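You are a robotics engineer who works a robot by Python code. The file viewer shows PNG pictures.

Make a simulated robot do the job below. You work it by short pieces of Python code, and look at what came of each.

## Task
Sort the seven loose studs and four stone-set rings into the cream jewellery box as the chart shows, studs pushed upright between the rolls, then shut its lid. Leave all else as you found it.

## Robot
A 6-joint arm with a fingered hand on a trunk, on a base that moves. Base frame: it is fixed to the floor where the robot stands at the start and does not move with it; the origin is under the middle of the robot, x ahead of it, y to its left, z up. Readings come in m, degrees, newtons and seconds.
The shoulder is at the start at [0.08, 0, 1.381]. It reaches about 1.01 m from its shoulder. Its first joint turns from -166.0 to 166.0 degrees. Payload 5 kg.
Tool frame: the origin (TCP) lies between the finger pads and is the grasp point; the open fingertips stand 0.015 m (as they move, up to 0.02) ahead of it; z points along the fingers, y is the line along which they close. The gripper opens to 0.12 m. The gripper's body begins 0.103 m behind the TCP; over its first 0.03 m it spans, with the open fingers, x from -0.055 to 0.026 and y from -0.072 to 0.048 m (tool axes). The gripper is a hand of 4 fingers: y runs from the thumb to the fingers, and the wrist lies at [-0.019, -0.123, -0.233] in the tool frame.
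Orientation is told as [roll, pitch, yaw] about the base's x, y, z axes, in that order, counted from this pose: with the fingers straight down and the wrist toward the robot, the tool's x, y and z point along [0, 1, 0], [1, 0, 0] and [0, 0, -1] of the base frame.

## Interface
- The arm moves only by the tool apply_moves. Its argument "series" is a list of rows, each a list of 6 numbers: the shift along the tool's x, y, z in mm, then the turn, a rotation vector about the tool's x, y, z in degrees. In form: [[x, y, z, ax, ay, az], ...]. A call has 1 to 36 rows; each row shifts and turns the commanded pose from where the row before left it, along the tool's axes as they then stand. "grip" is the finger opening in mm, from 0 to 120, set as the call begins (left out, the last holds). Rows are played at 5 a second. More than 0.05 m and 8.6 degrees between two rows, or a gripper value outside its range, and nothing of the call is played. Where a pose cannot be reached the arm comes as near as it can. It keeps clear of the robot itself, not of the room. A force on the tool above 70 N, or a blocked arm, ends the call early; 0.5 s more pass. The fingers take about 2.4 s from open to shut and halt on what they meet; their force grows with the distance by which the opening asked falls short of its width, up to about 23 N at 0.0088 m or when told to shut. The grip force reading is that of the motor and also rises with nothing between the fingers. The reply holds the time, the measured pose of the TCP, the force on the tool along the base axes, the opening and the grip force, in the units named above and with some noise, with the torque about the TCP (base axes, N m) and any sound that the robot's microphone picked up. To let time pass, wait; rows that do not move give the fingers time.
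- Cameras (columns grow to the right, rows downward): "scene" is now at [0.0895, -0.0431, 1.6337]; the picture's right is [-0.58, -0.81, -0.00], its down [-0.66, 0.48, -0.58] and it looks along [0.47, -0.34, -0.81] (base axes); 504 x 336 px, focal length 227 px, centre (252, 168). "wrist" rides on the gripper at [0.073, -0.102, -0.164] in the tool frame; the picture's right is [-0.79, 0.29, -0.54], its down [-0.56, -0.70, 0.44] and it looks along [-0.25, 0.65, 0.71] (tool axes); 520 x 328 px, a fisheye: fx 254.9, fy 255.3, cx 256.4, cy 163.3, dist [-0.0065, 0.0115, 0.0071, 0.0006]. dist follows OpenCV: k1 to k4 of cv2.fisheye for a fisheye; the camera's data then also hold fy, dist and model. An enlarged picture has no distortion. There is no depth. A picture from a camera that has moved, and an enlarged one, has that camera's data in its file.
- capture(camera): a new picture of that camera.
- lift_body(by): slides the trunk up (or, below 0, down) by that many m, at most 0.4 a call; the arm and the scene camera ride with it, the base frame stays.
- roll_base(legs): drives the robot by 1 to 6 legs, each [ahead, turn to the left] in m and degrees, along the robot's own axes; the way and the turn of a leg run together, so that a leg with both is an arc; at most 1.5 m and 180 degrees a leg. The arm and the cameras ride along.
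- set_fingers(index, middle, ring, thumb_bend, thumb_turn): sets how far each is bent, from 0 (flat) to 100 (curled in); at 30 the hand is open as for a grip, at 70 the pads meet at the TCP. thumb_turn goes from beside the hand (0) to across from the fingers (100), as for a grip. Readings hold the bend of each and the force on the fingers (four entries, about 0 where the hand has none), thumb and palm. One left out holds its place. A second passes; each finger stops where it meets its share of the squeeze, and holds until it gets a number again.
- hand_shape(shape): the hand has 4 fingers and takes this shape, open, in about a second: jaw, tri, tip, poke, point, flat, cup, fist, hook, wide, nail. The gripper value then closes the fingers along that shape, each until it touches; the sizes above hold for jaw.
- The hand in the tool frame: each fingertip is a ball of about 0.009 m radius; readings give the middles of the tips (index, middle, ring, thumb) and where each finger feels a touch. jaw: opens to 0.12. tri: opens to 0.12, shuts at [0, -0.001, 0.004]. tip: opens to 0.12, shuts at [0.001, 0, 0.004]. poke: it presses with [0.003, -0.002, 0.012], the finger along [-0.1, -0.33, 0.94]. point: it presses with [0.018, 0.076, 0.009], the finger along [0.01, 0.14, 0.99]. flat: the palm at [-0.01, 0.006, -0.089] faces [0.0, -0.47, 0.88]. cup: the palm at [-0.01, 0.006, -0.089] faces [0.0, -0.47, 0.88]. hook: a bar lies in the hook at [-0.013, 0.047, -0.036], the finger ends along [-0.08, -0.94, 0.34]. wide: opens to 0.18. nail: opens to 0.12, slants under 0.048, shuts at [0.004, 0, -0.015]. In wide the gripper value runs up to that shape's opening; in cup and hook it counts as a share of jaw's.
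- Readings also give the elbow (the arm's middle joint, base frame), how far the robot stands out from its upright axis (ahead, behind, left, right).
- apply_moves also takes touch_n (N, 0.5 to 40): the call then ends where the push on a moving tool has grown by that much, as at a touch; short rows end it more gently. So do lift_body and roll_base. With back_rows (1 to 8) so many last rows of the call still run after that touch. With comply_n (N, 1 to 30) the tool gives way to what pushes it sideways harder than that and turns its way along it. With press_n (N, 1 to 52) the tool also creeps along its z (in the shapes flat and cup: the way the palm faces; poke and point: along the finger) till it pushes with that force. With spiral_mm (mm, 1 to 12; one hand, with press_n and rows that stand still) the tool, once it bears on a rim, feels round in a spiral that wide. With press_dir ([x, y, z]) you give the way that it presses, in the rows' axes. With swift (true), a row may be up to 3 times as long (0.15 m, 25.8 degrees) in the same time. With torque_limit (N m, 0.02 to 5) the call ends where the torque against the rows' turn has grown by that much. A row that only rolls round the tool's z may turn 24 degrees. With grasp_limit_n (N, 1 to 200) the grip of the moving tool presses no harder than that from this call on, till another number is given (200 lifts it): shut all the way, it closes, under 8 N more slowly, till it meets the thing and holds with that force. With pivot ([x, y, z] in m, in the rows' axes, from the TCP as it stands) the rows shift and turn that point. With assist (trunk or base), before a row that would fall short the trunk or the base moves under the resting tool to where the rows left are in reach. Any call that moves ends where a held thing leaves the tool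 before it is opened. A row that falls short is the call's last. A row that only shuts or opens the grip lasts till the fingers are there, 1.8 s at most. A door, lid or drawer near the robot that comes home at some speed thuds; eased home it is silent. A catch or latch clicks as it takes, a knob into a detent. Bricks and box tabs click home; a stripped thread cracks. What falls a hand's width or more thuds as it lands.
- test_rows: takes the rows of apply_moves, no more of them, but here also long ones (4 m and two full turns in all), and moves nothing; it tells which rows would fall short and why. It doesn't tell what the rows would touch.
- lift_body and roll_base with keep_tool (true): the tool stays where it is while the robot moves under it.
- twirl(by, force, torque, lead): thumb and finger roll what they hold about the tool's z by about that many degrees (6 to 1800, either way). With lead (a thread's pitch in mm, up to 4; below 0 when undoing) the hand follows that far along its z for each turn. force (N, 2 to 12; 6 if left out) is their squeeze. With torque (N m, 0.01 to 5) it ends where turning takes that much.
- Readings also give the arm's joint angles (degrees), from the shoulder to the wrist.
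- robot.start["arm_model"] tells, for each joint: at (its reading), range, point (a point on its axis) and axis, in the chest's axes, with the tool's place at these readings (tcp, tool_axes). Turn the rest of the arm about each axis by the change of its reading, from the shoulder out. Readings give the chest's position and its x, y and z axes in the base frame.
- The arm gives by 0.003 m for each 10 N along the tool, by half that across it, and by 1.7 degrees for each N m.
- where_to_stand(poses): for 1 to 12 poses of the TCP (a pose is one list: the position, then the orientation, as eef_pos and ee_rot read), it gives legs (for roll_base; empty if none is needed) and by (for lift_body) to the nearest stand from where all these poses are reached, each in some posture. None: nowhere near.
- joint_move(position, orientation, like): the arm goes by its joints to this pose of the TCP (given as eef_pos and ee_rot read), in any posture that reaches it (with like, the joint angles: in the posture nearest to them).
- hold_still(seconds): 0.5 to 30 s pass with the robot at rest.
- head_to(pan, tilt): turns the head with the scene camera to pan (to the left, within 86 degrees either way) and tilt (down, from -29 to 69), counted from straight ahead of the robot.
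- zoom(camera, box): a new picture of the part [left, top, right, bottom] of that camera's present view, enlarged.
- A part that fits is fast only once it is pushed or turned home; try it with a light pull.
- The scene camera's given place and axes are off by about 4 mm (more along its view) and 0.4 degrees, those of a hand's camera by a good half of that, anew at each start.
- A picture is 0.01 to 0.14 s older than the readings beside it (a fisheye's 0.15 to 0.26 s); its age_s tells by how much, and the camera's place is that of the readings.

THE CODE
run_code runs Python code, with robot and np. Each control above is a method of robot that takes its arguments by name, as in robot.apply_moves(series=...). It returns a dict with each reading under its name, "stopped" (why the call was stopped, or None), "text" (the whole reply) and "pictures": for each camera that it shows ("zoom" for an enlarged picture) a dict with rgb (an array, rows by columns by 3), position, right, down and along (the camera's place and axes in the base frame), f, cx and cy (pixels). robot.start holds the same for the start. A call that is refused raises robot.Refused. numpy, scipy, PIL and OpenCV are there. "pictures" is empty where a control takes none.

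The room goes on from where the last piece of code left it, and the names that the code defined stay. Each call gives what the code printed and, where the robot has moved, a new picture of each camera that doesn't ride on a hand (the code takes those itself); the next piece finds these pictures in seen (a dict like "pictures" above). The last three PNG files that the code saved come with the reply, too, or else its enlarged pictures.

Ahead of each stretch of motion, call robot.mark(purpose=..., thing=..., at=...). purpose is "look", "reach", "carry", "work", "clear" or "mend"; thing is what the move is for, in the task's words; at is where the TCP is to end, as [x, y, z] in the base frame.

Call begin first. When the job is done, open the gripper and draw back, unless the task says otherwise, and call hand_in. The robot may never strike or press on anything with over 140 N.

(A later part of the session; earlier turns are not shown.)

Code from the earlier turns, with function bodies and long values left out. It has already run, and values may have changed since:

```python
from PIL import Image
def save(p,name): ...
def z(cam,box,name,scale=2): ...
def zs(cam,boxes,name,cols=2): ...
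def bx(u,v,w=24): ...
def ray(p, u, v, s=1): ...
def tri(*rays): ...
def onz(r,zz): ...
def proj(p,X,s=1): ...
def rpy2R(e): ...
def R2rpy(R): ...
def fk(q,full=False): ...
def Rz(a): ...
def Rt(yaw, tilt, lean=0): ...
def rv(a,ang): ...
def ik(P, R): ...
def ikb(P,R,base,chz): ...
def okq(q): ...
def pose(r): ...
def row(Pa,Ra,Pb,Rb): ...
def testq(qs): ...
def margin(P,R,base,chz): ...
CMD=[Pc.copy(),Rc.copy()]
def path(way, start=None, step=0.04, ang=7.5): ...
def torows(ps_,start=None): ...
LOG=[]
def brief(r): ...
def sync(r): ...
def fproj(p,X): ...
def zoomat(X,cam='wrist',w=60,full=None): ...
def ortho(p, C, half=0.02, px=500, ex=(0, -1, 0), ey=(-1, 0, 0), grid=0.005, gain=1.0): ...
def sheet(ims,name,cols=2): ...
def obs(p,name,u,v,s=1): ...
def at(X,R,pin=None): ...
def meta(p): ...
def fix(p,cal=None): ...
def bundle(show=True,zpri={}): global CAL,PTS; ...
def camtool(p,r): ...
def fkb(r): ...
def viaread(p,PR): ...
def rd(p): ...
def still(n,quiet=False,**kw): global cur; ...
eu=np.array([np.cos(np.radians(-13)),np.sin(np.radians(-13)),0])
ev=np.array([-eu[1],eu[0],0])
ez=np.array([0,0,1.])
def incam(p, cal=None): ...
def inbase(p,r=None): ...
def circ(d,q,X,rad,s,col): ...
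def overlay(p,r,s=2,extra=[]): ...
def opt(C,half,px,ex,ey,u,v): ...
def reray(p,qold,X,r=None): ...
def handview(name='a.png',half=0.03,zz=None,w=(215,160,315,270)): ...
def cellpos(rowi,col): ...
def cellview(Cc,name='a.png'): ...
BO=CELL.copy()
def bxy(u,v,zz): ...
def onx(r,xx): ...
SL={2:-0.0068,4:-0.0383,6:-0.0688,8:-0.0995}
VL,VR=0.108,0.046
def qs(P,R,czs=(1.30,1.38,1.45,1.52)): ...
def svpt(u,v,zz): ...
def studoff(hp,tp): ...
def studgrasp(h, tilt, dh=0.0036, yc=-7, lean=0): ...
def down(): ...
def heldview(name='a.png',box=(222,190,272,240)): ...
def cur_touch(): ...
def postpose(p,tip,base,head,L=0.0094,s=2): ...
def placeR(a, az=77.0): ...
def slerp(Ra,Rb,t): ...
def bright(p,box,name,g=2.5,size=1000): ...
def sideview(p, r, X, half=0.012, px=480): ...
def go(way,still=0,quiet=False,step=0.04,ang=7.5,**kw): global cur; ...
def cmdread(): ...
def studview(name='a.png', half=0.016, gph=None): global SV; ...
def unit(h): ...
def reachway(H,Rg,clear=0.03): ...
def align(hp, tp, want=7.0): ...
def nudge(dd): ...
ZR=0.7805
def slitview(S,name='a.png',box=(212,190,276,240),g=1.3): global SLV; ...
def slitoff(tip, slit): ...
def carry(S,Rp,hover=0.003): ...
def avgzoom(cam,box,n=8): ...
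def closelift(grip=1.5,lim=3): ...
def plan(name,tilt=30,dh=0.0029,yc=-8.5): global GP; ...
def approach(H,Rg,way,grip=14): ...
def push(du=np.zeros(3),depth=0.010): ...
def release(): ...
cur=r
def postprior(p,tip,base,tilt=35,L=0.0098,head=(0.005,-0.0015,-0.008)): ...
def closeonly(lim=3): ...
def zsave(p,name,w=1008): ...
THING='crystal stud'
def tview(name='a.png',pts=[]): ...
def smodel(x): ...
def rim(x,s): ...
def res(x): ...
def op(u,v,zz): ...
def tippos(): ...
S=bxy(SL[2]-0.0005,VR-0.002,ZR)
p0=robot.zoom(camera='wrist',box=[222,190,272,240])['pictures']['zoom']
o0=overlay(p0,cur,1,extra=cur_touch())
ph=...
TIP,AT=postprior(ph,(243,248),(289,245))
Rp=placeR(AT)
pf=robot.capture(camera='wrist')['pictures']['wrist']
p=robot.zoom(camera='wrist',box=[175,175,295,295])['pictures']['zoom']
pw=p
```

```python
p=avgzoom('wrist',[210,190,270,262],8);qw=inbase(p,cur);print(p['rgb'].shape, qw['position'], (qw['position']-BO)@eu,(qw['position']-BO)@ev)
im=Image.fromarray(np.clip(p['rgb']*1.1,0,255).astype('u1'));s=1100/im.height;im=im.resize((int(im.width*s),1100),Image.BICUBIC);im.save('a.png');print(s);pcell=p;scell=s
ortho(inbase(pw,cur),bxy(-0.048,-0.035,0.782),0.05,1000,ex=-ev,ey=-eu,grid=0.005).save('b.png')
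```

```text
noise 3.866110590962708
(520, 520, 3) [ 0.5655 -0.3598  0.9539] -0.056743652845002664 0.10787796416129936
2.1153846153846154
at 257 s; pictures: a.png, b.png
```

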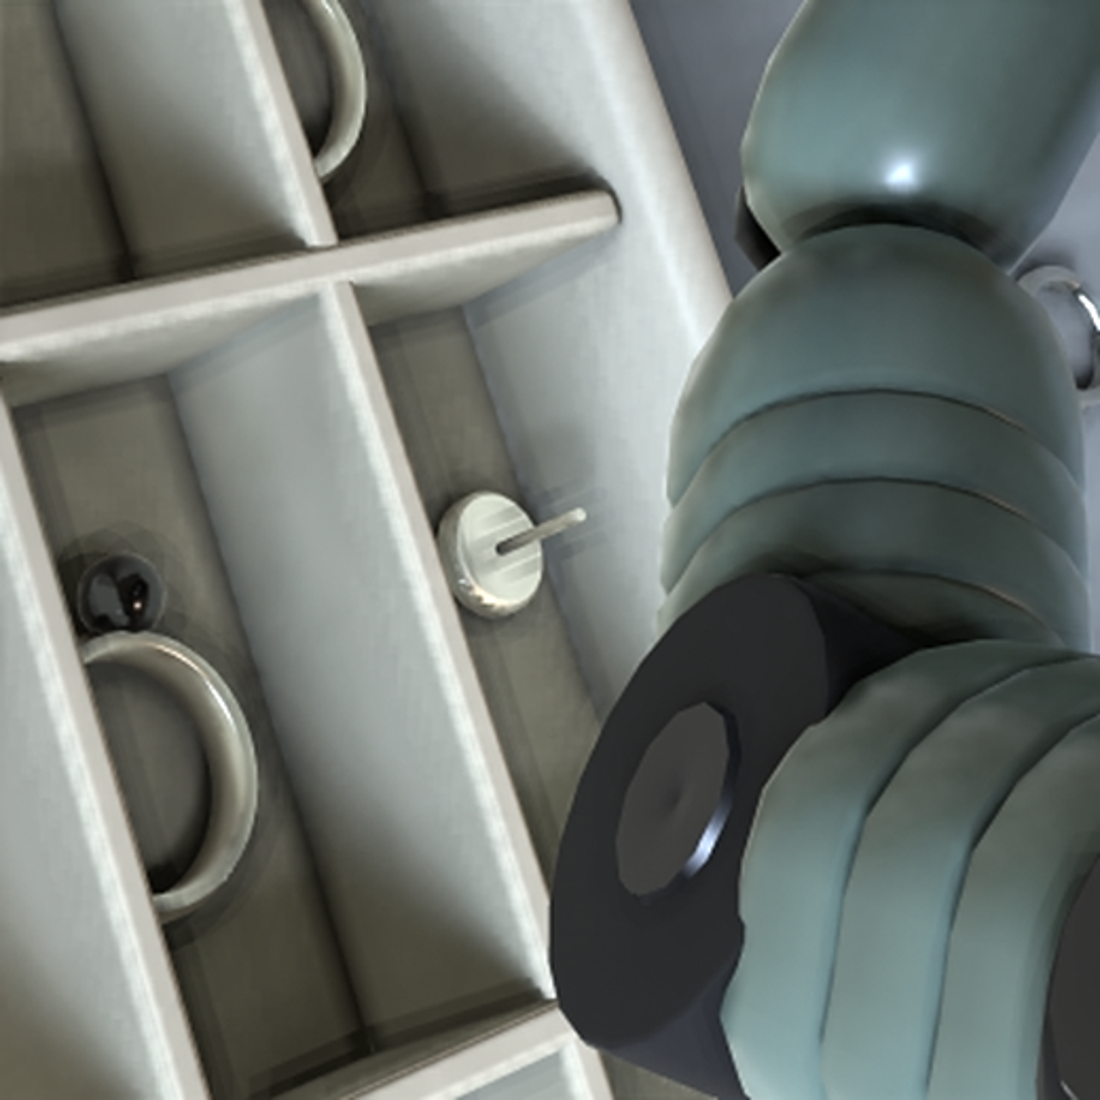

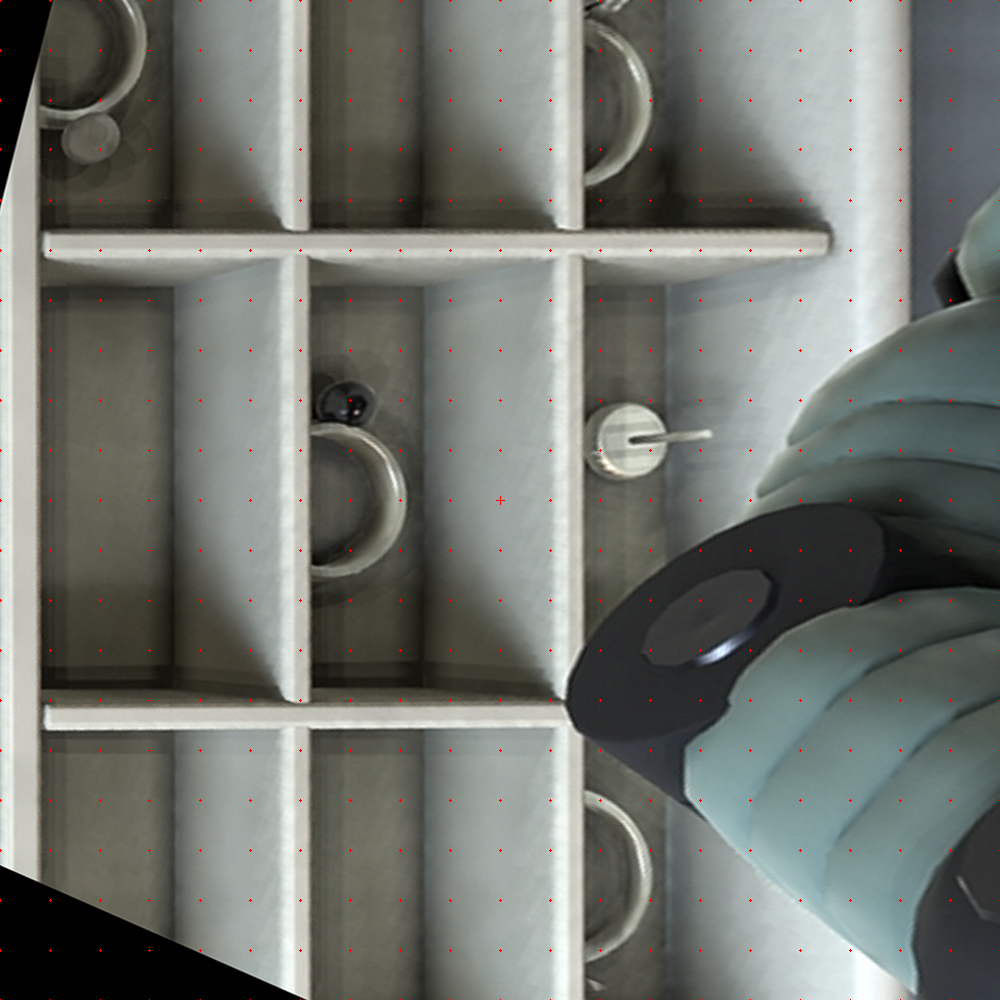

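```python
XC=bxy(-0.0408,-0.0614,0.7645)
Rc=Rt(-13,0)
Pc=bxy(-0.0457,-0.058,0.815)
print(qs(Pc,Rc,(1.263,1.30,1.34)),qs(Pc-0.035*ez,Rc,(1.263,1.30,1.34)))
robot.mark(purpose='mend',thing='crystal stud (fetch it out of the ring cell)',at=list(Pc))
r=robot.hand_shape(shape='tip');cur=r;LOG.append(r);print(r['fingertips'],r['bend'])
r=go([(Pc,Rc)],grip=4,still=4)
print(r['fingertips'],r['bend'])
pf=robot.capture(camera='wrist')['pictures']['wrist']
p=robot.zoom(camera='wrist',box=[180,130,340,290])['pictures']['zoom'];overlay(p,cur,2).save('a.png');ptip=p
u=proj(seen['scene'] if False else robot.capture(camera='scene')['pictures']['scene'],Pc)
p2=avgzoom('scene',[float(u[0]-24),float(u[1]-18),float(u[0]+24),float(u[1]+14)],6);Image.fromarray(p2['rgb'].astype('u1')).resize((1008,672),Image.BICUBIC).save('b.png')
```

```text
[[-53, 9, 119, 8, -92, -10], [-53, 7, 115, 8, -86, -11], [-53, 4, 111, 8, -79, -12]] [[-53, 7, 116, 8, -86, -11], [-53, 5, 112, 8, -80, -12], [-53, 3, 106, 8, -73, -13]]
[[0.0001, 0.0662, 0.0047], [-0.0104, -0.0042, -0.056], [-0.0322, -0.0077, -0.0656], [0.0014, -0.0671, 0.0037]] [31.0, 93.0, 95.0, 33.0, 97.0]
t 260.8 pos [0.5381, -0.5232, 0.8161] rot [-0.6, -0.4, -13.0] F [-0.1, -0.9, 0.7] open 0.0409 gf 0.1 ff [0.0, 0.0, 0.1, 0.1, 0.0, 0.0] stop None
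  tips [0.0002, 0.0272, 0.0049] [0.0005, -0.0312, 0.0038] q [-53.6, 9.1, 0.0, 119.4, 7.6, -91.9, -10.6] chz 1.2635
   ['mean force: [-0.01, 0.1, 0.16]', "joints allow a turn about the tool's z of: [80.0, -70.0]"]
[[0.0002, 0.0272, 0.0049], [-0.0104, -0.0042, -0.056], [-0.0335, -0.0083, -0.0652], [0.0005, -0.0312, 0.0038]] [57.0, 93.0, 95.0, 54.0, 100.0]
noise 1.1311807743627094
at 262 s; pictures: scene, a.png, b.png
```

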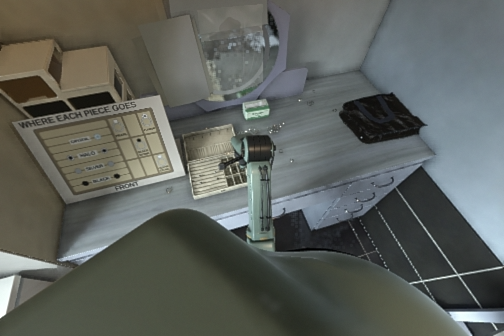

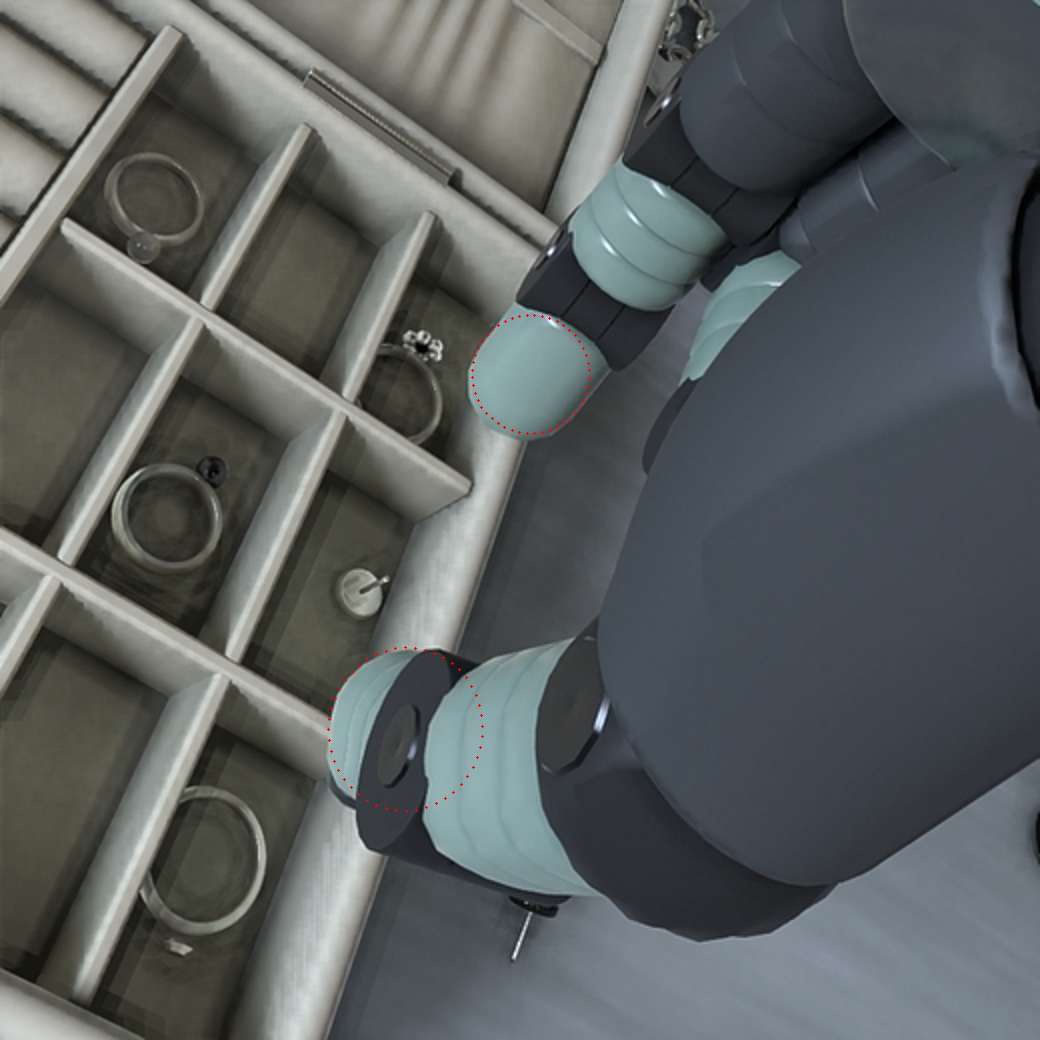

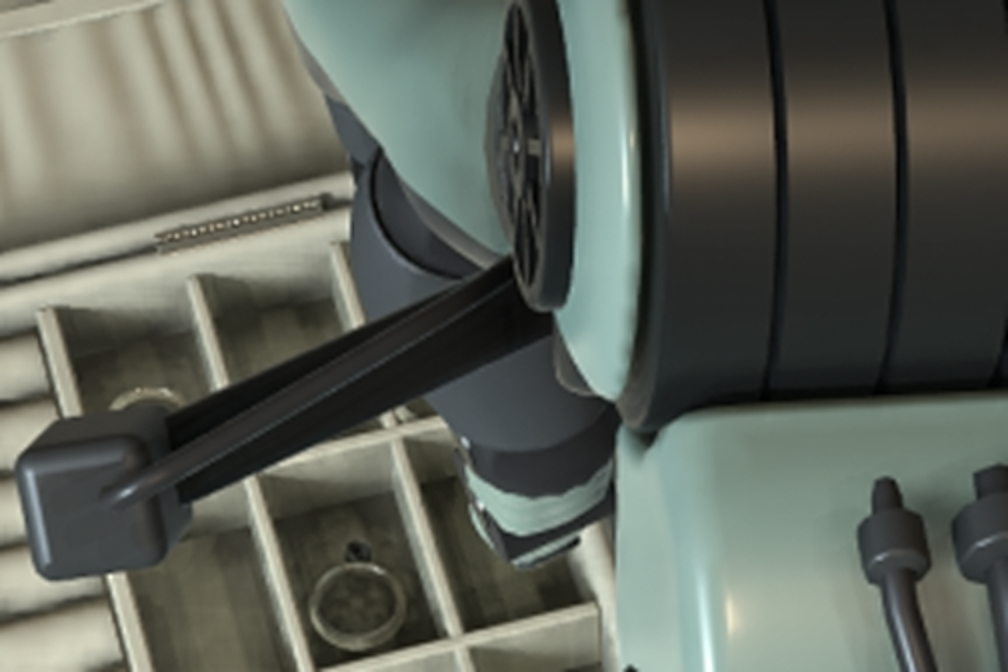

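```python
r=still(3,grip=3.5,grasp_limit_n=200)
print(r['fingertips'],r['bend'])
p=avgzoom('wrist',[215,150,315,260],4);overlay(dict(p,rgb=np.clip(p['rgb']*1.3,0,255).astype('u1')),cur,2).save('a.png');ptip2=p
```

```text
t 262.7 pos [0.5381, -0.5232, 0.8162] rot [-0.6, -0.4, -13.0] F [-0.5, -0.3, -0.3] open 0.0046 gf 0.1 ff [0.0, 0.0, 0.0, 0.0, 0.0, 0.1] stop None
  tips [0.0014, 0.0108, 0.0053] [0.0004, -0.0118, 0.0039] q [-53.6, 9.1, 0.0, 119.4, 7.6, -91.9, -10.6] chz 1.2635
   ['mean force: [-0.18, -0.19, -0.03]', "joints allow a turn about the tool's z of: [80.0, -70.0]"]
[[0.0014, 0.0108, 0.0053], [-0.0123, -0.0041, -0.0566], [-0.0335, -0.0083, -0.0652], [0.0004, -0.0118, 0.0039]] [67.0, 93.0, 95.0, 69.0, 100.0]
noise 1.5178957131537478
at 263 s; pictures: scene, a.png
```

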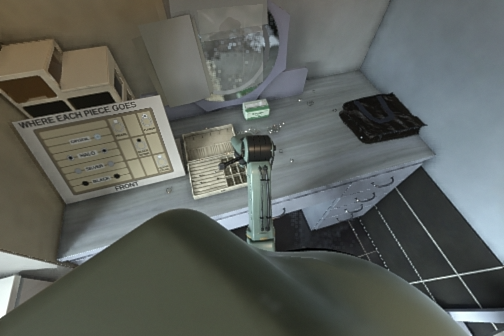

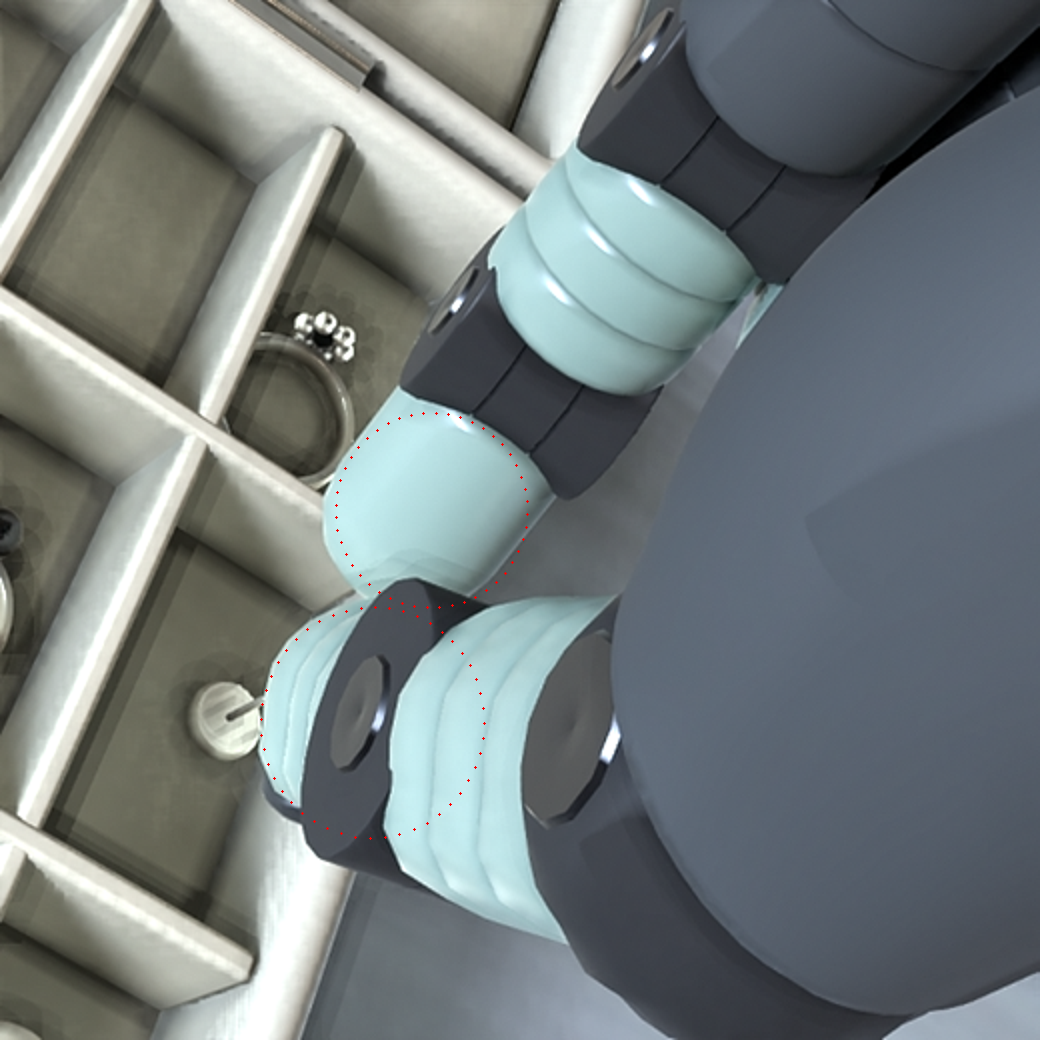

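```python
def onx(q,u,v,x,s=2):
    o,d=ray(q,u,v,s);return o+d*(x-o[0])/d[0]
qt=incam(ptip2)
qn=incam(robot.zoom(camera='wrist',box=[222,185,282,245])['pictures']['zoom'])
qn2=incam(robot.zoom(camera='wrist',box=[200,150,300,250])['pictures']['zoom'])
Ti=np.array([0.0005,0.0108,0.0050]);Tt_=np.array([0.0005,-0.0118,0.0039])
def sl(X,B): d=X-B;return 'L %.1f slant %.0f'%(np.hypot(d[1],d[2])*1000,np.degrees(np.arctan2(abs(d[1]),-d[2])))
for w in (0.010,0.011,0.012,0.013,0.014):
    a=onx(qt,358,713,Tt_[0]+w);b=onx(qn2,495,1015,0.003+w)
    c=onx(qt,452,300,Ti[0]+w+0.001);e=onx(qn2,718,175,0.0052+w+0.001)
    print(w,'thumb tip',sl(a,Tt_),'nail',sl(b,np.array([0.003,-0.0155,-0.016])),'| index tip',sl(c,Ti),'nail',sl(e,np.array([0.0052,0.015,-0.0147])), np.round(onx(qt,643,48,Ti[0]+w+0.003),3),np.round(onx(qt,570,725,Tt_[0]+w+0.001),3))
```

```text
0.01 thumb tip L 22.6 slant 28 nail L 32.6 slant 60 | index tip L 17.1 slant 50 nail L 17.0 slant 39 [ 0.013  0.039 -0.032] [ 0.011 -0.034 -0.05 ]
0.011 thumb tip L 25.2 slant 28 nail L 34.5 slant 58 | index tip L 17.5 slant 40 nail L 17.7 slant 29 [ 0.015  0.036 -0.034] [ 0.012 -0.035 -0.052]
0.012 thumb tip L 27.9 slant 28 nail L 36.5 slant 56 | index tip L 18.4 slant 30 nail L 19.0 slant 19 [ 0.016  0.034 -0.037] [ 0.013 -0.036 -0.054]
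0.013 thumb tip L 30.5 slant 28 nail L 38.5 slant 54 | index tip L 19.9 slant 21 nail L 20.7 slant 11 [ 0.016  0.032 -0.039] [ 0.015 -0.037 -0.056]
0.014 thumb tip L 33.2 slant 28 nail L 40.6 slant 52 | index tip L 21.7 slant 14 nail L 22.7 slant 5 [ 0.017  0.029 -0.041] [ 0.016 -0.038 -0.058]
at 263 s; pictures: 572_zoom.png, 573_zoom.png
```

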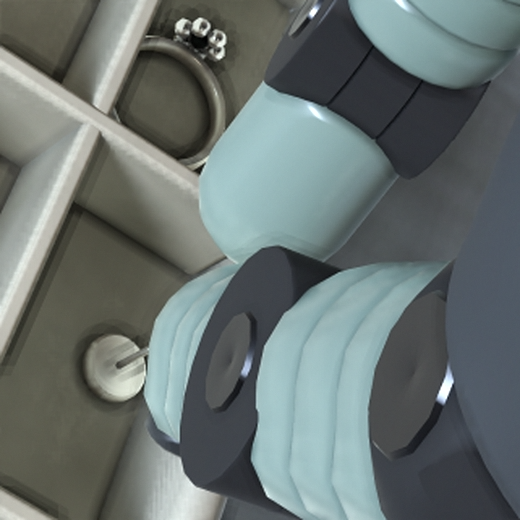

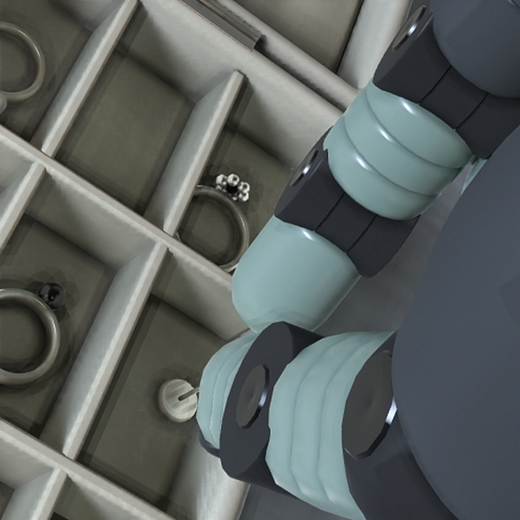

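```python
r=still(3,grip=0)
print(r['fingertips'],r['bend'])
p=avgzoom('wrist',[215,150,315,260],4);overlay(dict(p,rgb=np.clip(p['rgb']*1.3,0,255).astype('u1')),cur,2).save('a.png');ptip3=p
for sl_ in (10,20,30,40,50):
  for ab in (0.0,0.1):
    a=proj(qt,Ti,2);b=proj(qt,Ti+0.008*np.array([ab,np.sin(np.radians(sl_)),-np.cos(np.radians(sl_))]),2);print(sl_,ab,np.round(b-a),np.degrees(np.arctan2(*(b-a)*[1,-1])).round(1))
```

```text
t 264.0 pos [0.5381, -0.5232, 0.8162] rot [-0.6, -0.4, -13.0] F [0.5, -1.2, -0.4] open 0.0 gf 23.0 ff [0.0, 0.0, 0.0, 0.1, 0.1, 0.0] stop None
  tips [0.0037, 0.0038, 0.0048] [-0.0044, -0.0044, 0.0019] q [-53.6, 9.1, 0.0, 119.4, 7.6, -91.9, -10.6] chz 1.2635
   ['mean force: [0.06, -0.09, 0.11]', "joints allow a turn about the tool's z of: [80.0, -70.0]"]
[[0.0037, 0.0038, 0.0048], [-0.011, -0.0038, -0.064], [-0.0331, -0.0076, -0.0731], [-0.0044, -0.0044, 0.0019]] [70.0, 98.0, 99.0, 70.0, 100.0]
noise 1.1376525295824806
10 0.0 [ 51. -40.] 51.9
10 0.1 [ 44. -44.] 44.7
20 0.0 [ 52. -50.] 46.3
20 0.1 [ 46. -55.] 39.9
30 0.0 [ 53. -59.] 41.8
30 0.1 [ 46. -63.] 35.9
40 0.0 [ 51. -66.] 38.0
40 0.1 [ 45. -70.] 32.4
50 0.0 [ 48. -70.] 34.5
50 0.1 [ 42. -75.] 29.1
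at 264 s; pictures: scene, a.png
```

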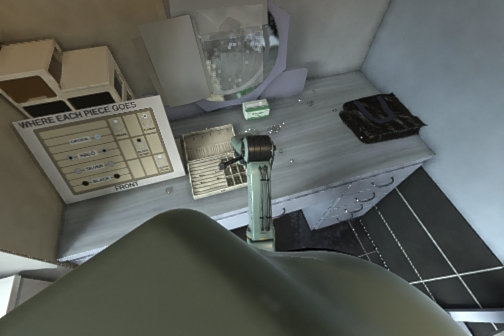

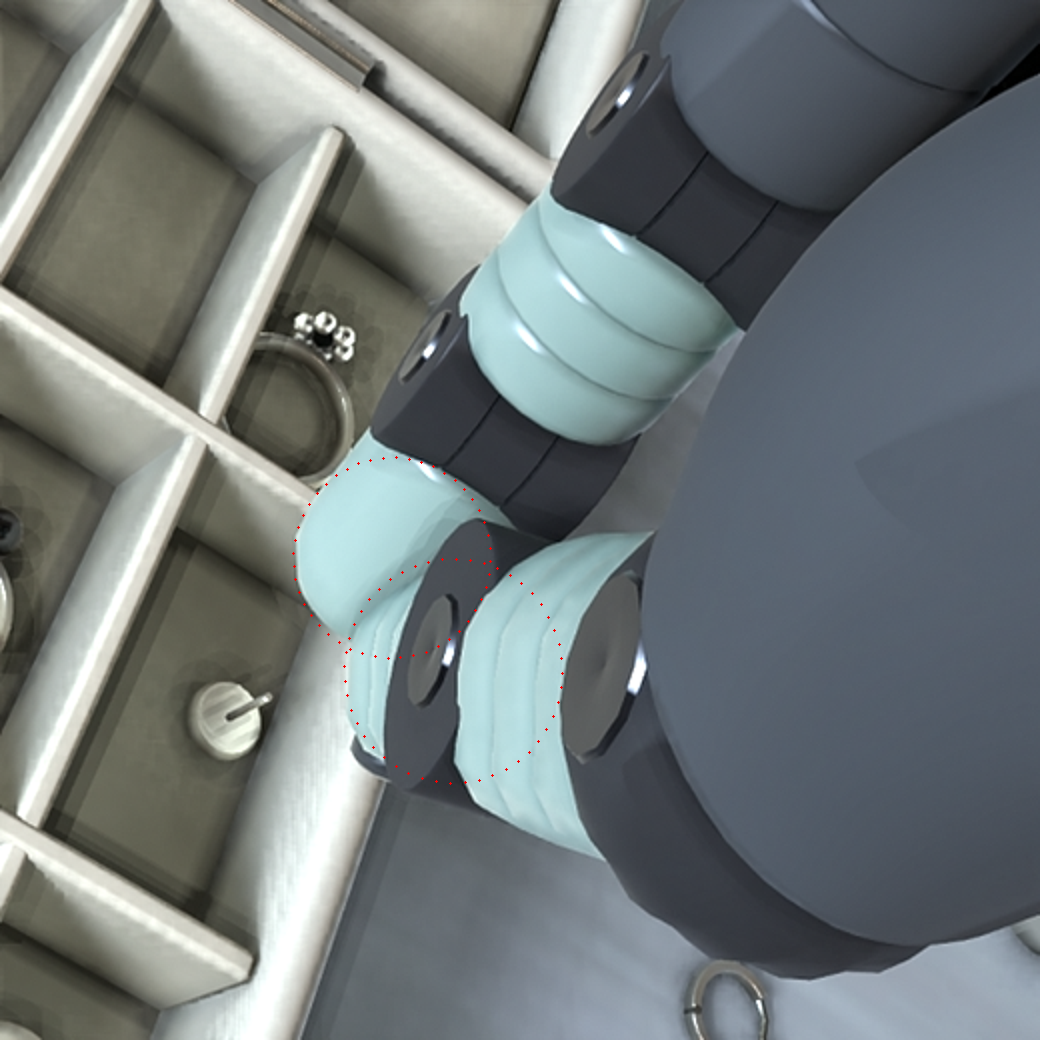

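```python
q2=inbase(ptip3,cur)
def tri2(r1,r2):
    (o1,d1),(o2,d2)=r1,r2;t=np.linalg.lstsq(np.array([d1,-d2]).T,o2-o1,rcond=None)[0];A,B=o1+t[0]*d1,o2+t[1]*d2
    X=(A+B)/2;return np.array([(X-BO)@eu,(X-BO)@ev,X[2]])*1000,np.linalg.norm(A-B)*1000
for nm,a,b in [('tip',(582,515),(267,699)),('base',(502,548),(230,715)),('divX back-left',(353,283),(205,445))]:
    print(nm,*tri2(ray(qw,*a,scell),ray(q2,*b,2)))
ortho(q2,bxy(-0.046,-0.056,0.782),0.03,900,ex=-ev,ey=-eu,grid=0.005,gain=1.2).save('a.png')
print((q2['position']-BO)@eu,(q2['position']-BO)@ev,q2['position'][2])
```

```text
tip [-41.1887 -62.5475 774.1674] 1.3978824643375662
base [-40.9589 -62.302  766.1054] 1.092678531732172
divX back-left [-24.2059 -42.6555 781.9499] 1.5584753312389283
-0.14990577150481946 0.01794231932104024 0.9785394570035293
at 264 s; pictures: a.png
```

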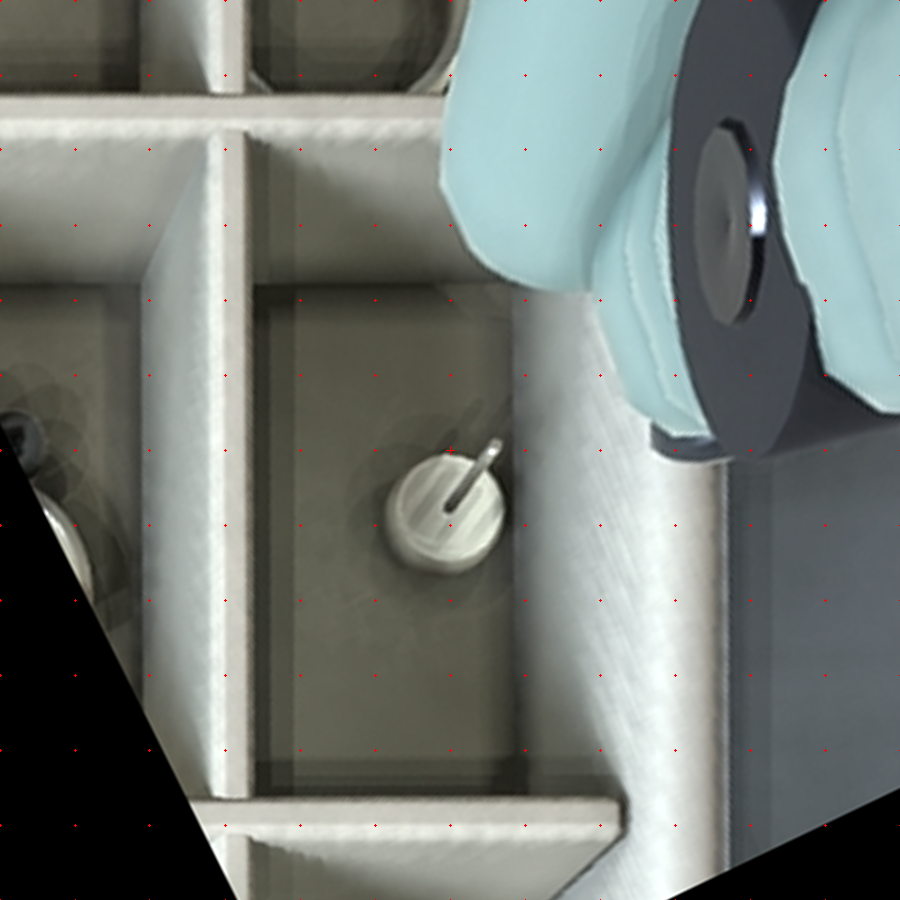

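```python
Rc=Rt(-16,-6,-9);PM=np.array([0.0004,-0.0003,0.0042])
XT=bxy(-0.0440,-0.0583,0.7768)
way=[at(XT+0.020*ez+0.001*ev,Rc,PM),at(XT+0.011*ez+0.001*ev,Rc,PM)+(0.005,)]
print(robot.test_rows(series=torows(path(way)))['text'][:40])
robot.mark(purpose='mend',thing='crystal stud (fetch it out of the ring cell)',at=list(at(XT,Rc,PM)[0]))
r=go(way,grip=3.2,still=2)
def uvz(X): return np.round(np.array([(X-BO)@eu,(X-BO)@ev,X[2]])*1000,1)
Pm,Rm=pose(cur);print([uvz(Pm+Rm@np.array(cur['fingertips'][k])) for k in (0,3)],uvz(CMD[0]+CMD[1]@PM))
p=avgzoom('wrist',[195,165,295,265],3);q3=inbase(p,cur)
sheet([overlay(dict(p,rgb=np.clip(p['rgb']*1.2,0,255).astype('u1')),cur,1).resize((750,750),Image.BICUBIC),ortho(dict(q3,rgb=p['rgb']),bxy(-0.046,-0.046,0.782),0.0375,750,ex=-ev,ey=-eu,grid=0.005,gain=1.2)],'a.png');print(uvz(q3['position']))
```

```text
every row is in reach
fingertips at the 
t 265.4 pos [0.5402, -0.5239, 0.7932] rot [-6.3, -8.8, -15.1] F [0.4, -0.6, 1.0] open 0.0056 gf 0.0 ff [0.0, 0.0, 0.0, 0.0, 0.1, 0.0] stop None
  tips [0.0029, 0.0105, 0.0052] [-0.0004, -0.0112, 0.0031] q [-57.2, 1.1, 0.0, 120.8, 0.3, -75.7, -9.1] chz 1.2635
   ['mean force: [0.31, -0.07, 0.26]', "joints allow a turn about the tool's z of: [90.0, -80.0]"]
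[array([-33.2, -55.8, 789.4]), array([-55.1, -58.1, 788.5])] [-44.1 -57.5 788.3]
noise 1.2207743190163927
[-165.6   38.1  930.5]
at 265 s; pictures: scene, a.png
```

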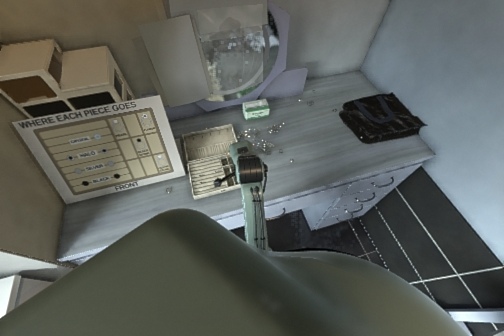

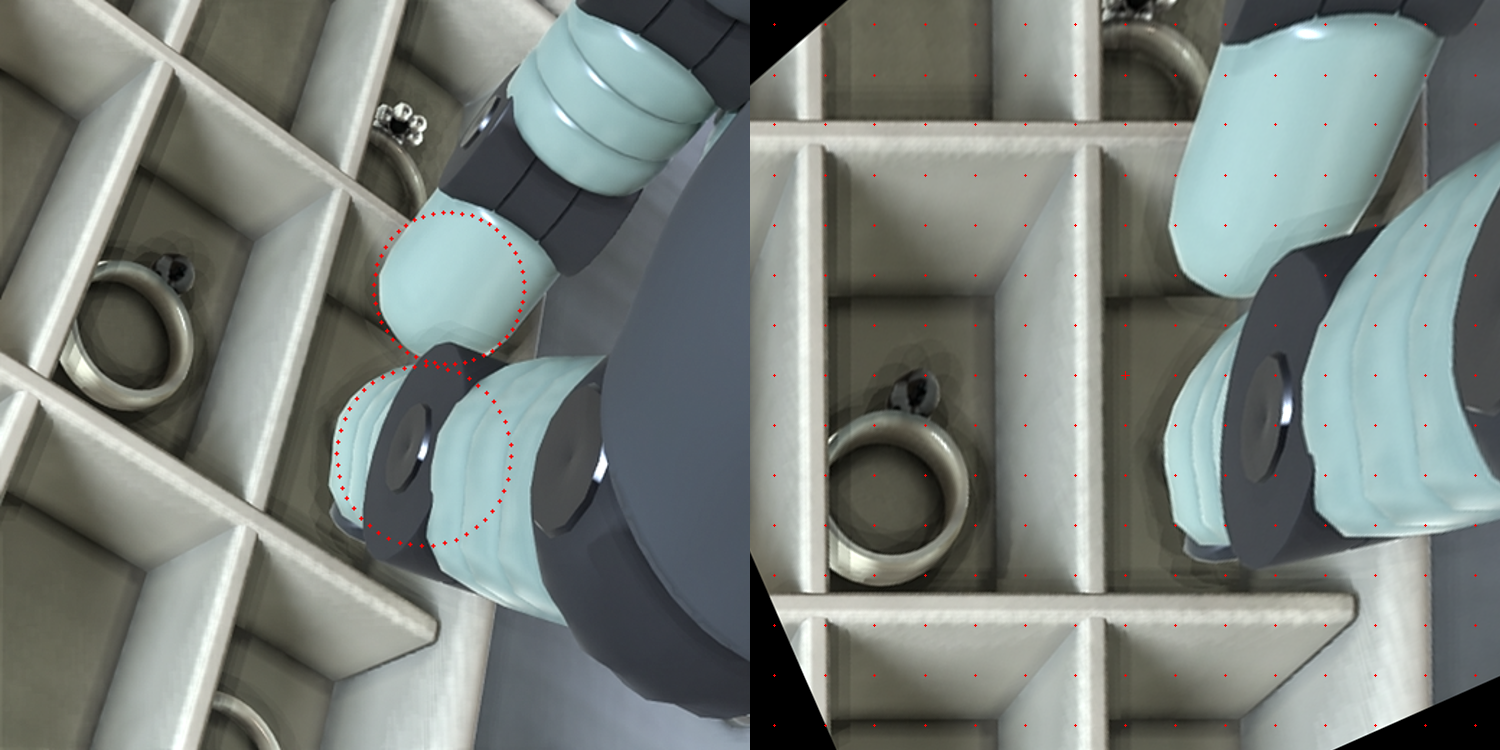

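```python
Rc=Rt(-21,-6,-9);PM=np.array([0.0014,-0.0003,0.0042])
pts=[(-42.9,-58.6,785.5),(-42.9,-59.2,781),(-42.9,-59.2,778),(-42.9,-59.2,776.3),(-42.9,-59.2,776.3),(-42.9,-59.2,776.3),(-42.9,-58.4,790),(-42.9,-60,803),(-50,-90,803),(-72,-127,796),(-95,-160,784),(-95,-160,775.5)]
way=[at(bxy(u*1e-3,v*1e-3,z*1e-3),Rc,PM)+(0.048,) for u,v,z in pts]
rows=torows(path(way));print(len(rows),robot.test_rows(series=rows)['text'][:40])
if len(rows)==len(pts):
    r=go(way,grip=0,grasp_limit_n=14)
    p=robot.zoom(camera='wrist',box=[195,165,295,265])['pictures']['zoom'];overlay(p,cur,2,extra=cur_touch()).save('a.png')
    pf=robot.capture(camera='wrist')['pictures']['wrist'];Image.fromarray(pf['rgb']).resize((1040,656),Image.BICUBIC).save('b.png')
else: print(np.round(rows,1))
```

```text
12 every row is in reach
fingertips at the 
t 268.3 pos [0.4652, -0.6101, 0.7821] rot [-5.9, -9.0, -19.9] F [-0.4, 0.2, 0.1] open 0.0 gf 13.7 ff [0.0, 0.1, 0.0, 0.1, 0.1, 0.0] stop None
  tips [0.006, 0.004, 0.0048] [-0.0007, -0.0039, 0.0027] q [-40.1, -2.5, 0.0, 122.8, 9.9, -75.0, -19.9] chz 1.2635
   ["joints allow a turn about the tool's z of: [100.0, -80.0]"]
at 269 s; pictures: scene, a.png, b.png
```

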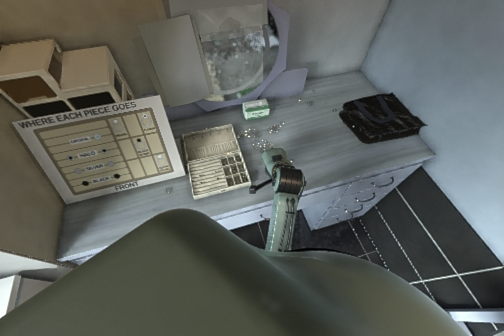

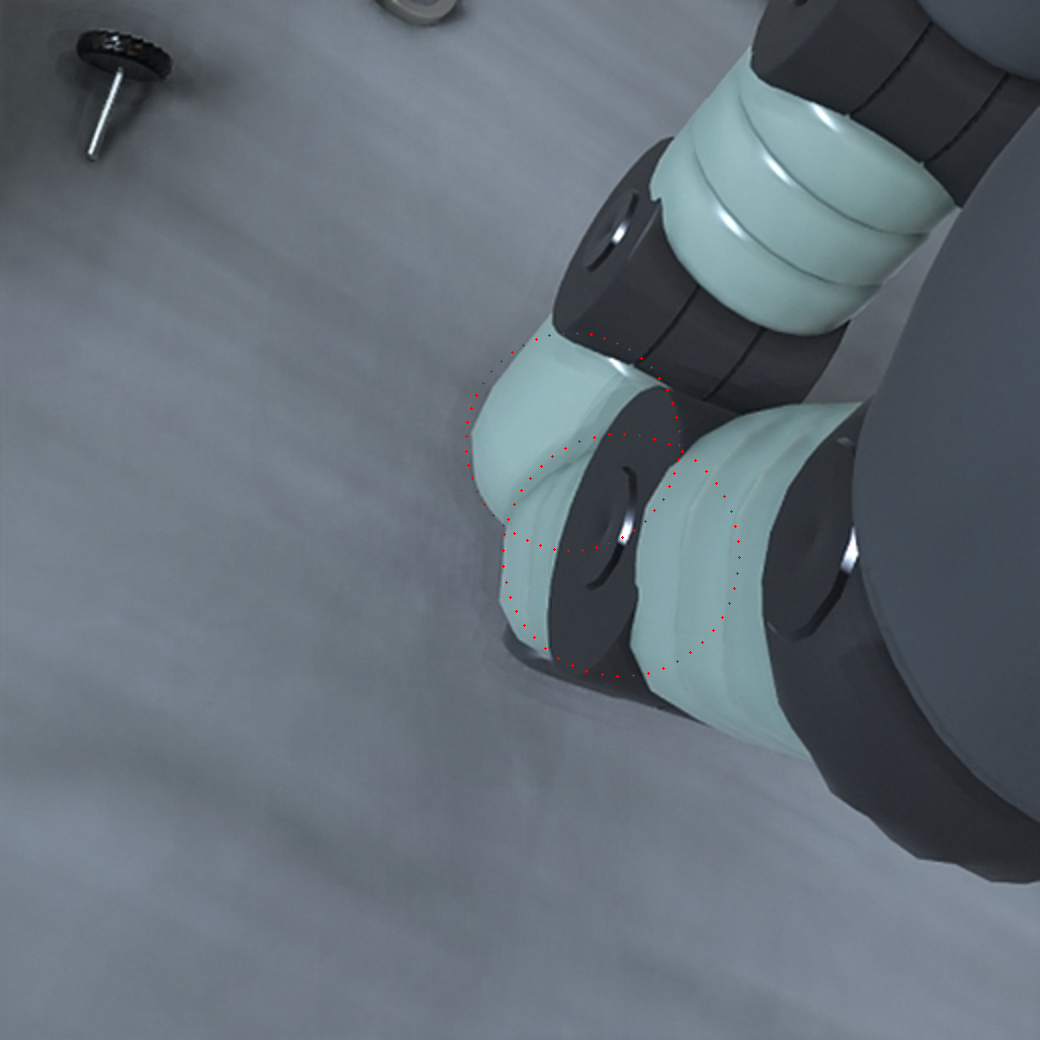

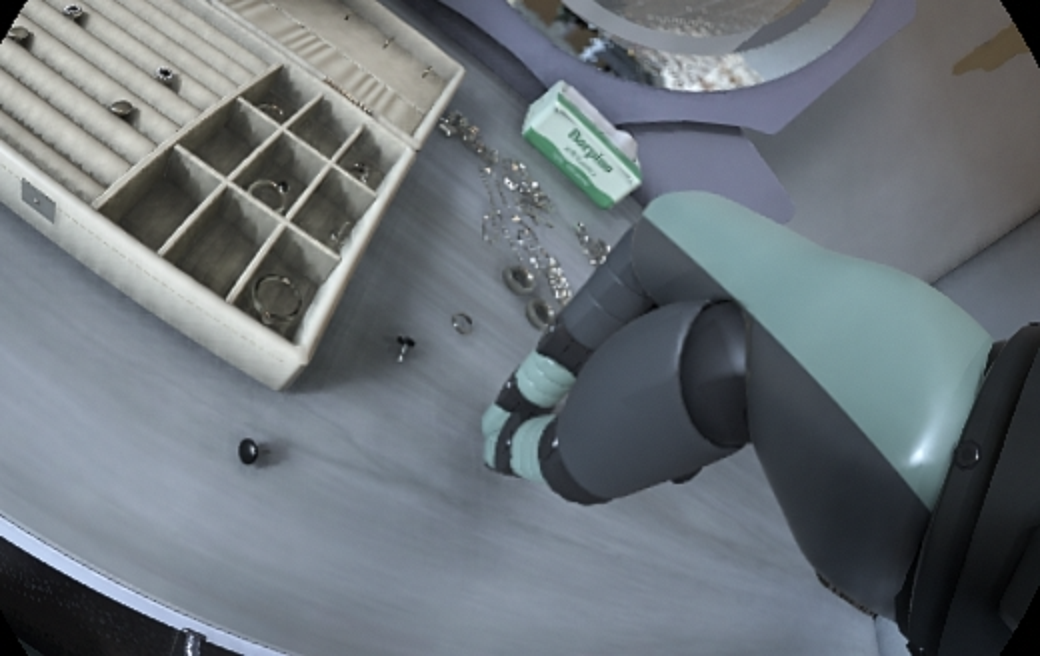

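```python
p=avgzoom('wrist',[146,90,196,140],6);q4=inbase(p,cur);p4=p
Image.fromarray(np.clip(p['rgb']*1.6,0,255).astype('u1')).resize((1040,1040),Image.BICUBIC).save('a.png')
sc=robot.capture(camera='scene')['pictures']['scene'];u=proj(sc,XC)
p5=avgzoom('scene',[float(u[0]-15),float(u[1]-10),float(u[0]+15),float(u[1]+10)],6)
Image.fromarray(np.clip(p5['rgb']*1.4,0,255).astype('u1')).resize((1008,672),Image.BICUBIC).save('b.png');print(uvz(q4['position']))
```

```text
noise 2.0130391641177225
noise 1.156944968443779
[-211.6  -54.   919.6]
at 274 s; pictures: a.png, b.png
```

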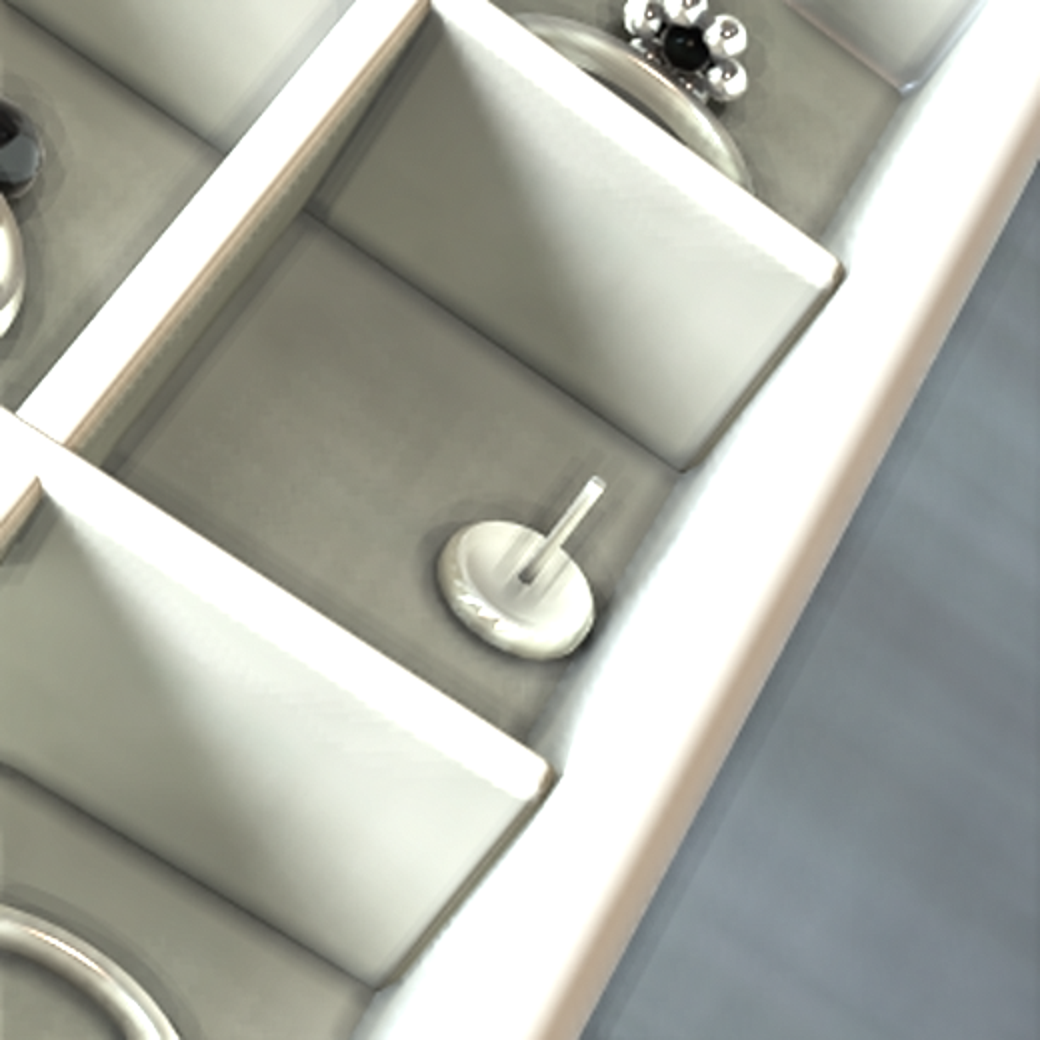

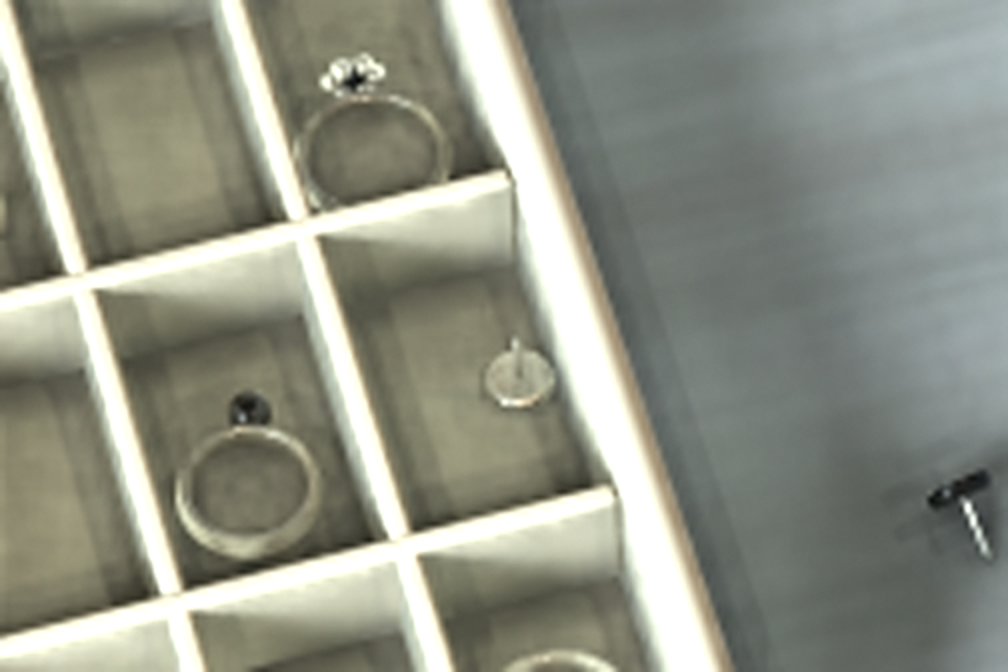

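```python
r=still(1,grip=3.2,grasp_limit_n=200)
ortho(dict(q4,rgb=p4['rgb']),bxy(-0.040,-0.056,0.7645),0.02,800,ex=-ev,ey=-eu,grid=0.005,gain=1.3).save('a.png')
for nm,a,z in [('base',(525,577),0.7672),('tip',(598,483),0.7758),('floor back-right',(683,470),0.7645),('floor back-left',(305,212),0.7645),('top back-right',(838,283),0.782),('top back-left',(432,5),0.782),('top front-right',(550,768),0.782)]:
    print(nm,uvz(onz(ray(q4,*a,2),z)))
```

```text
t 276.9 pos [0.4653, -0.6101, 0.7824] rot [-6.0, -9.0, -19.9] F [-0.1, -0.4, 0.1] open 0.0031 gf 0.0 ff [0.1, 0.0, 0.0, 0.1, 0.1, 0.0] stop None
  tips [0.0019, 0.0106, 0.005] [0.0002, -0.0113, 0.0045] q [-40.1, -2.5, 0.0, 122.8, 9.7, -75.0, -19.8] chz 1.2635
   ['mean force: [0.16, 0.01, 0.14]', "joints allow a turn about the tool's z of: [100.0, -80.0]"]
base [-41.4 -61.9 767.2]
tip [-41.6 -62.  775.8]
floor back-right [-22.8 -66.2 764.5]
floor back-left [-23.2 -42.1 764.5]
top back-right [-22.7 -66.7 782. ]
top back-left [-24. -42. 782.]
top front-right [-68.4 -66.6 782. ]
at 277 s; pictures: scene, a.png
```

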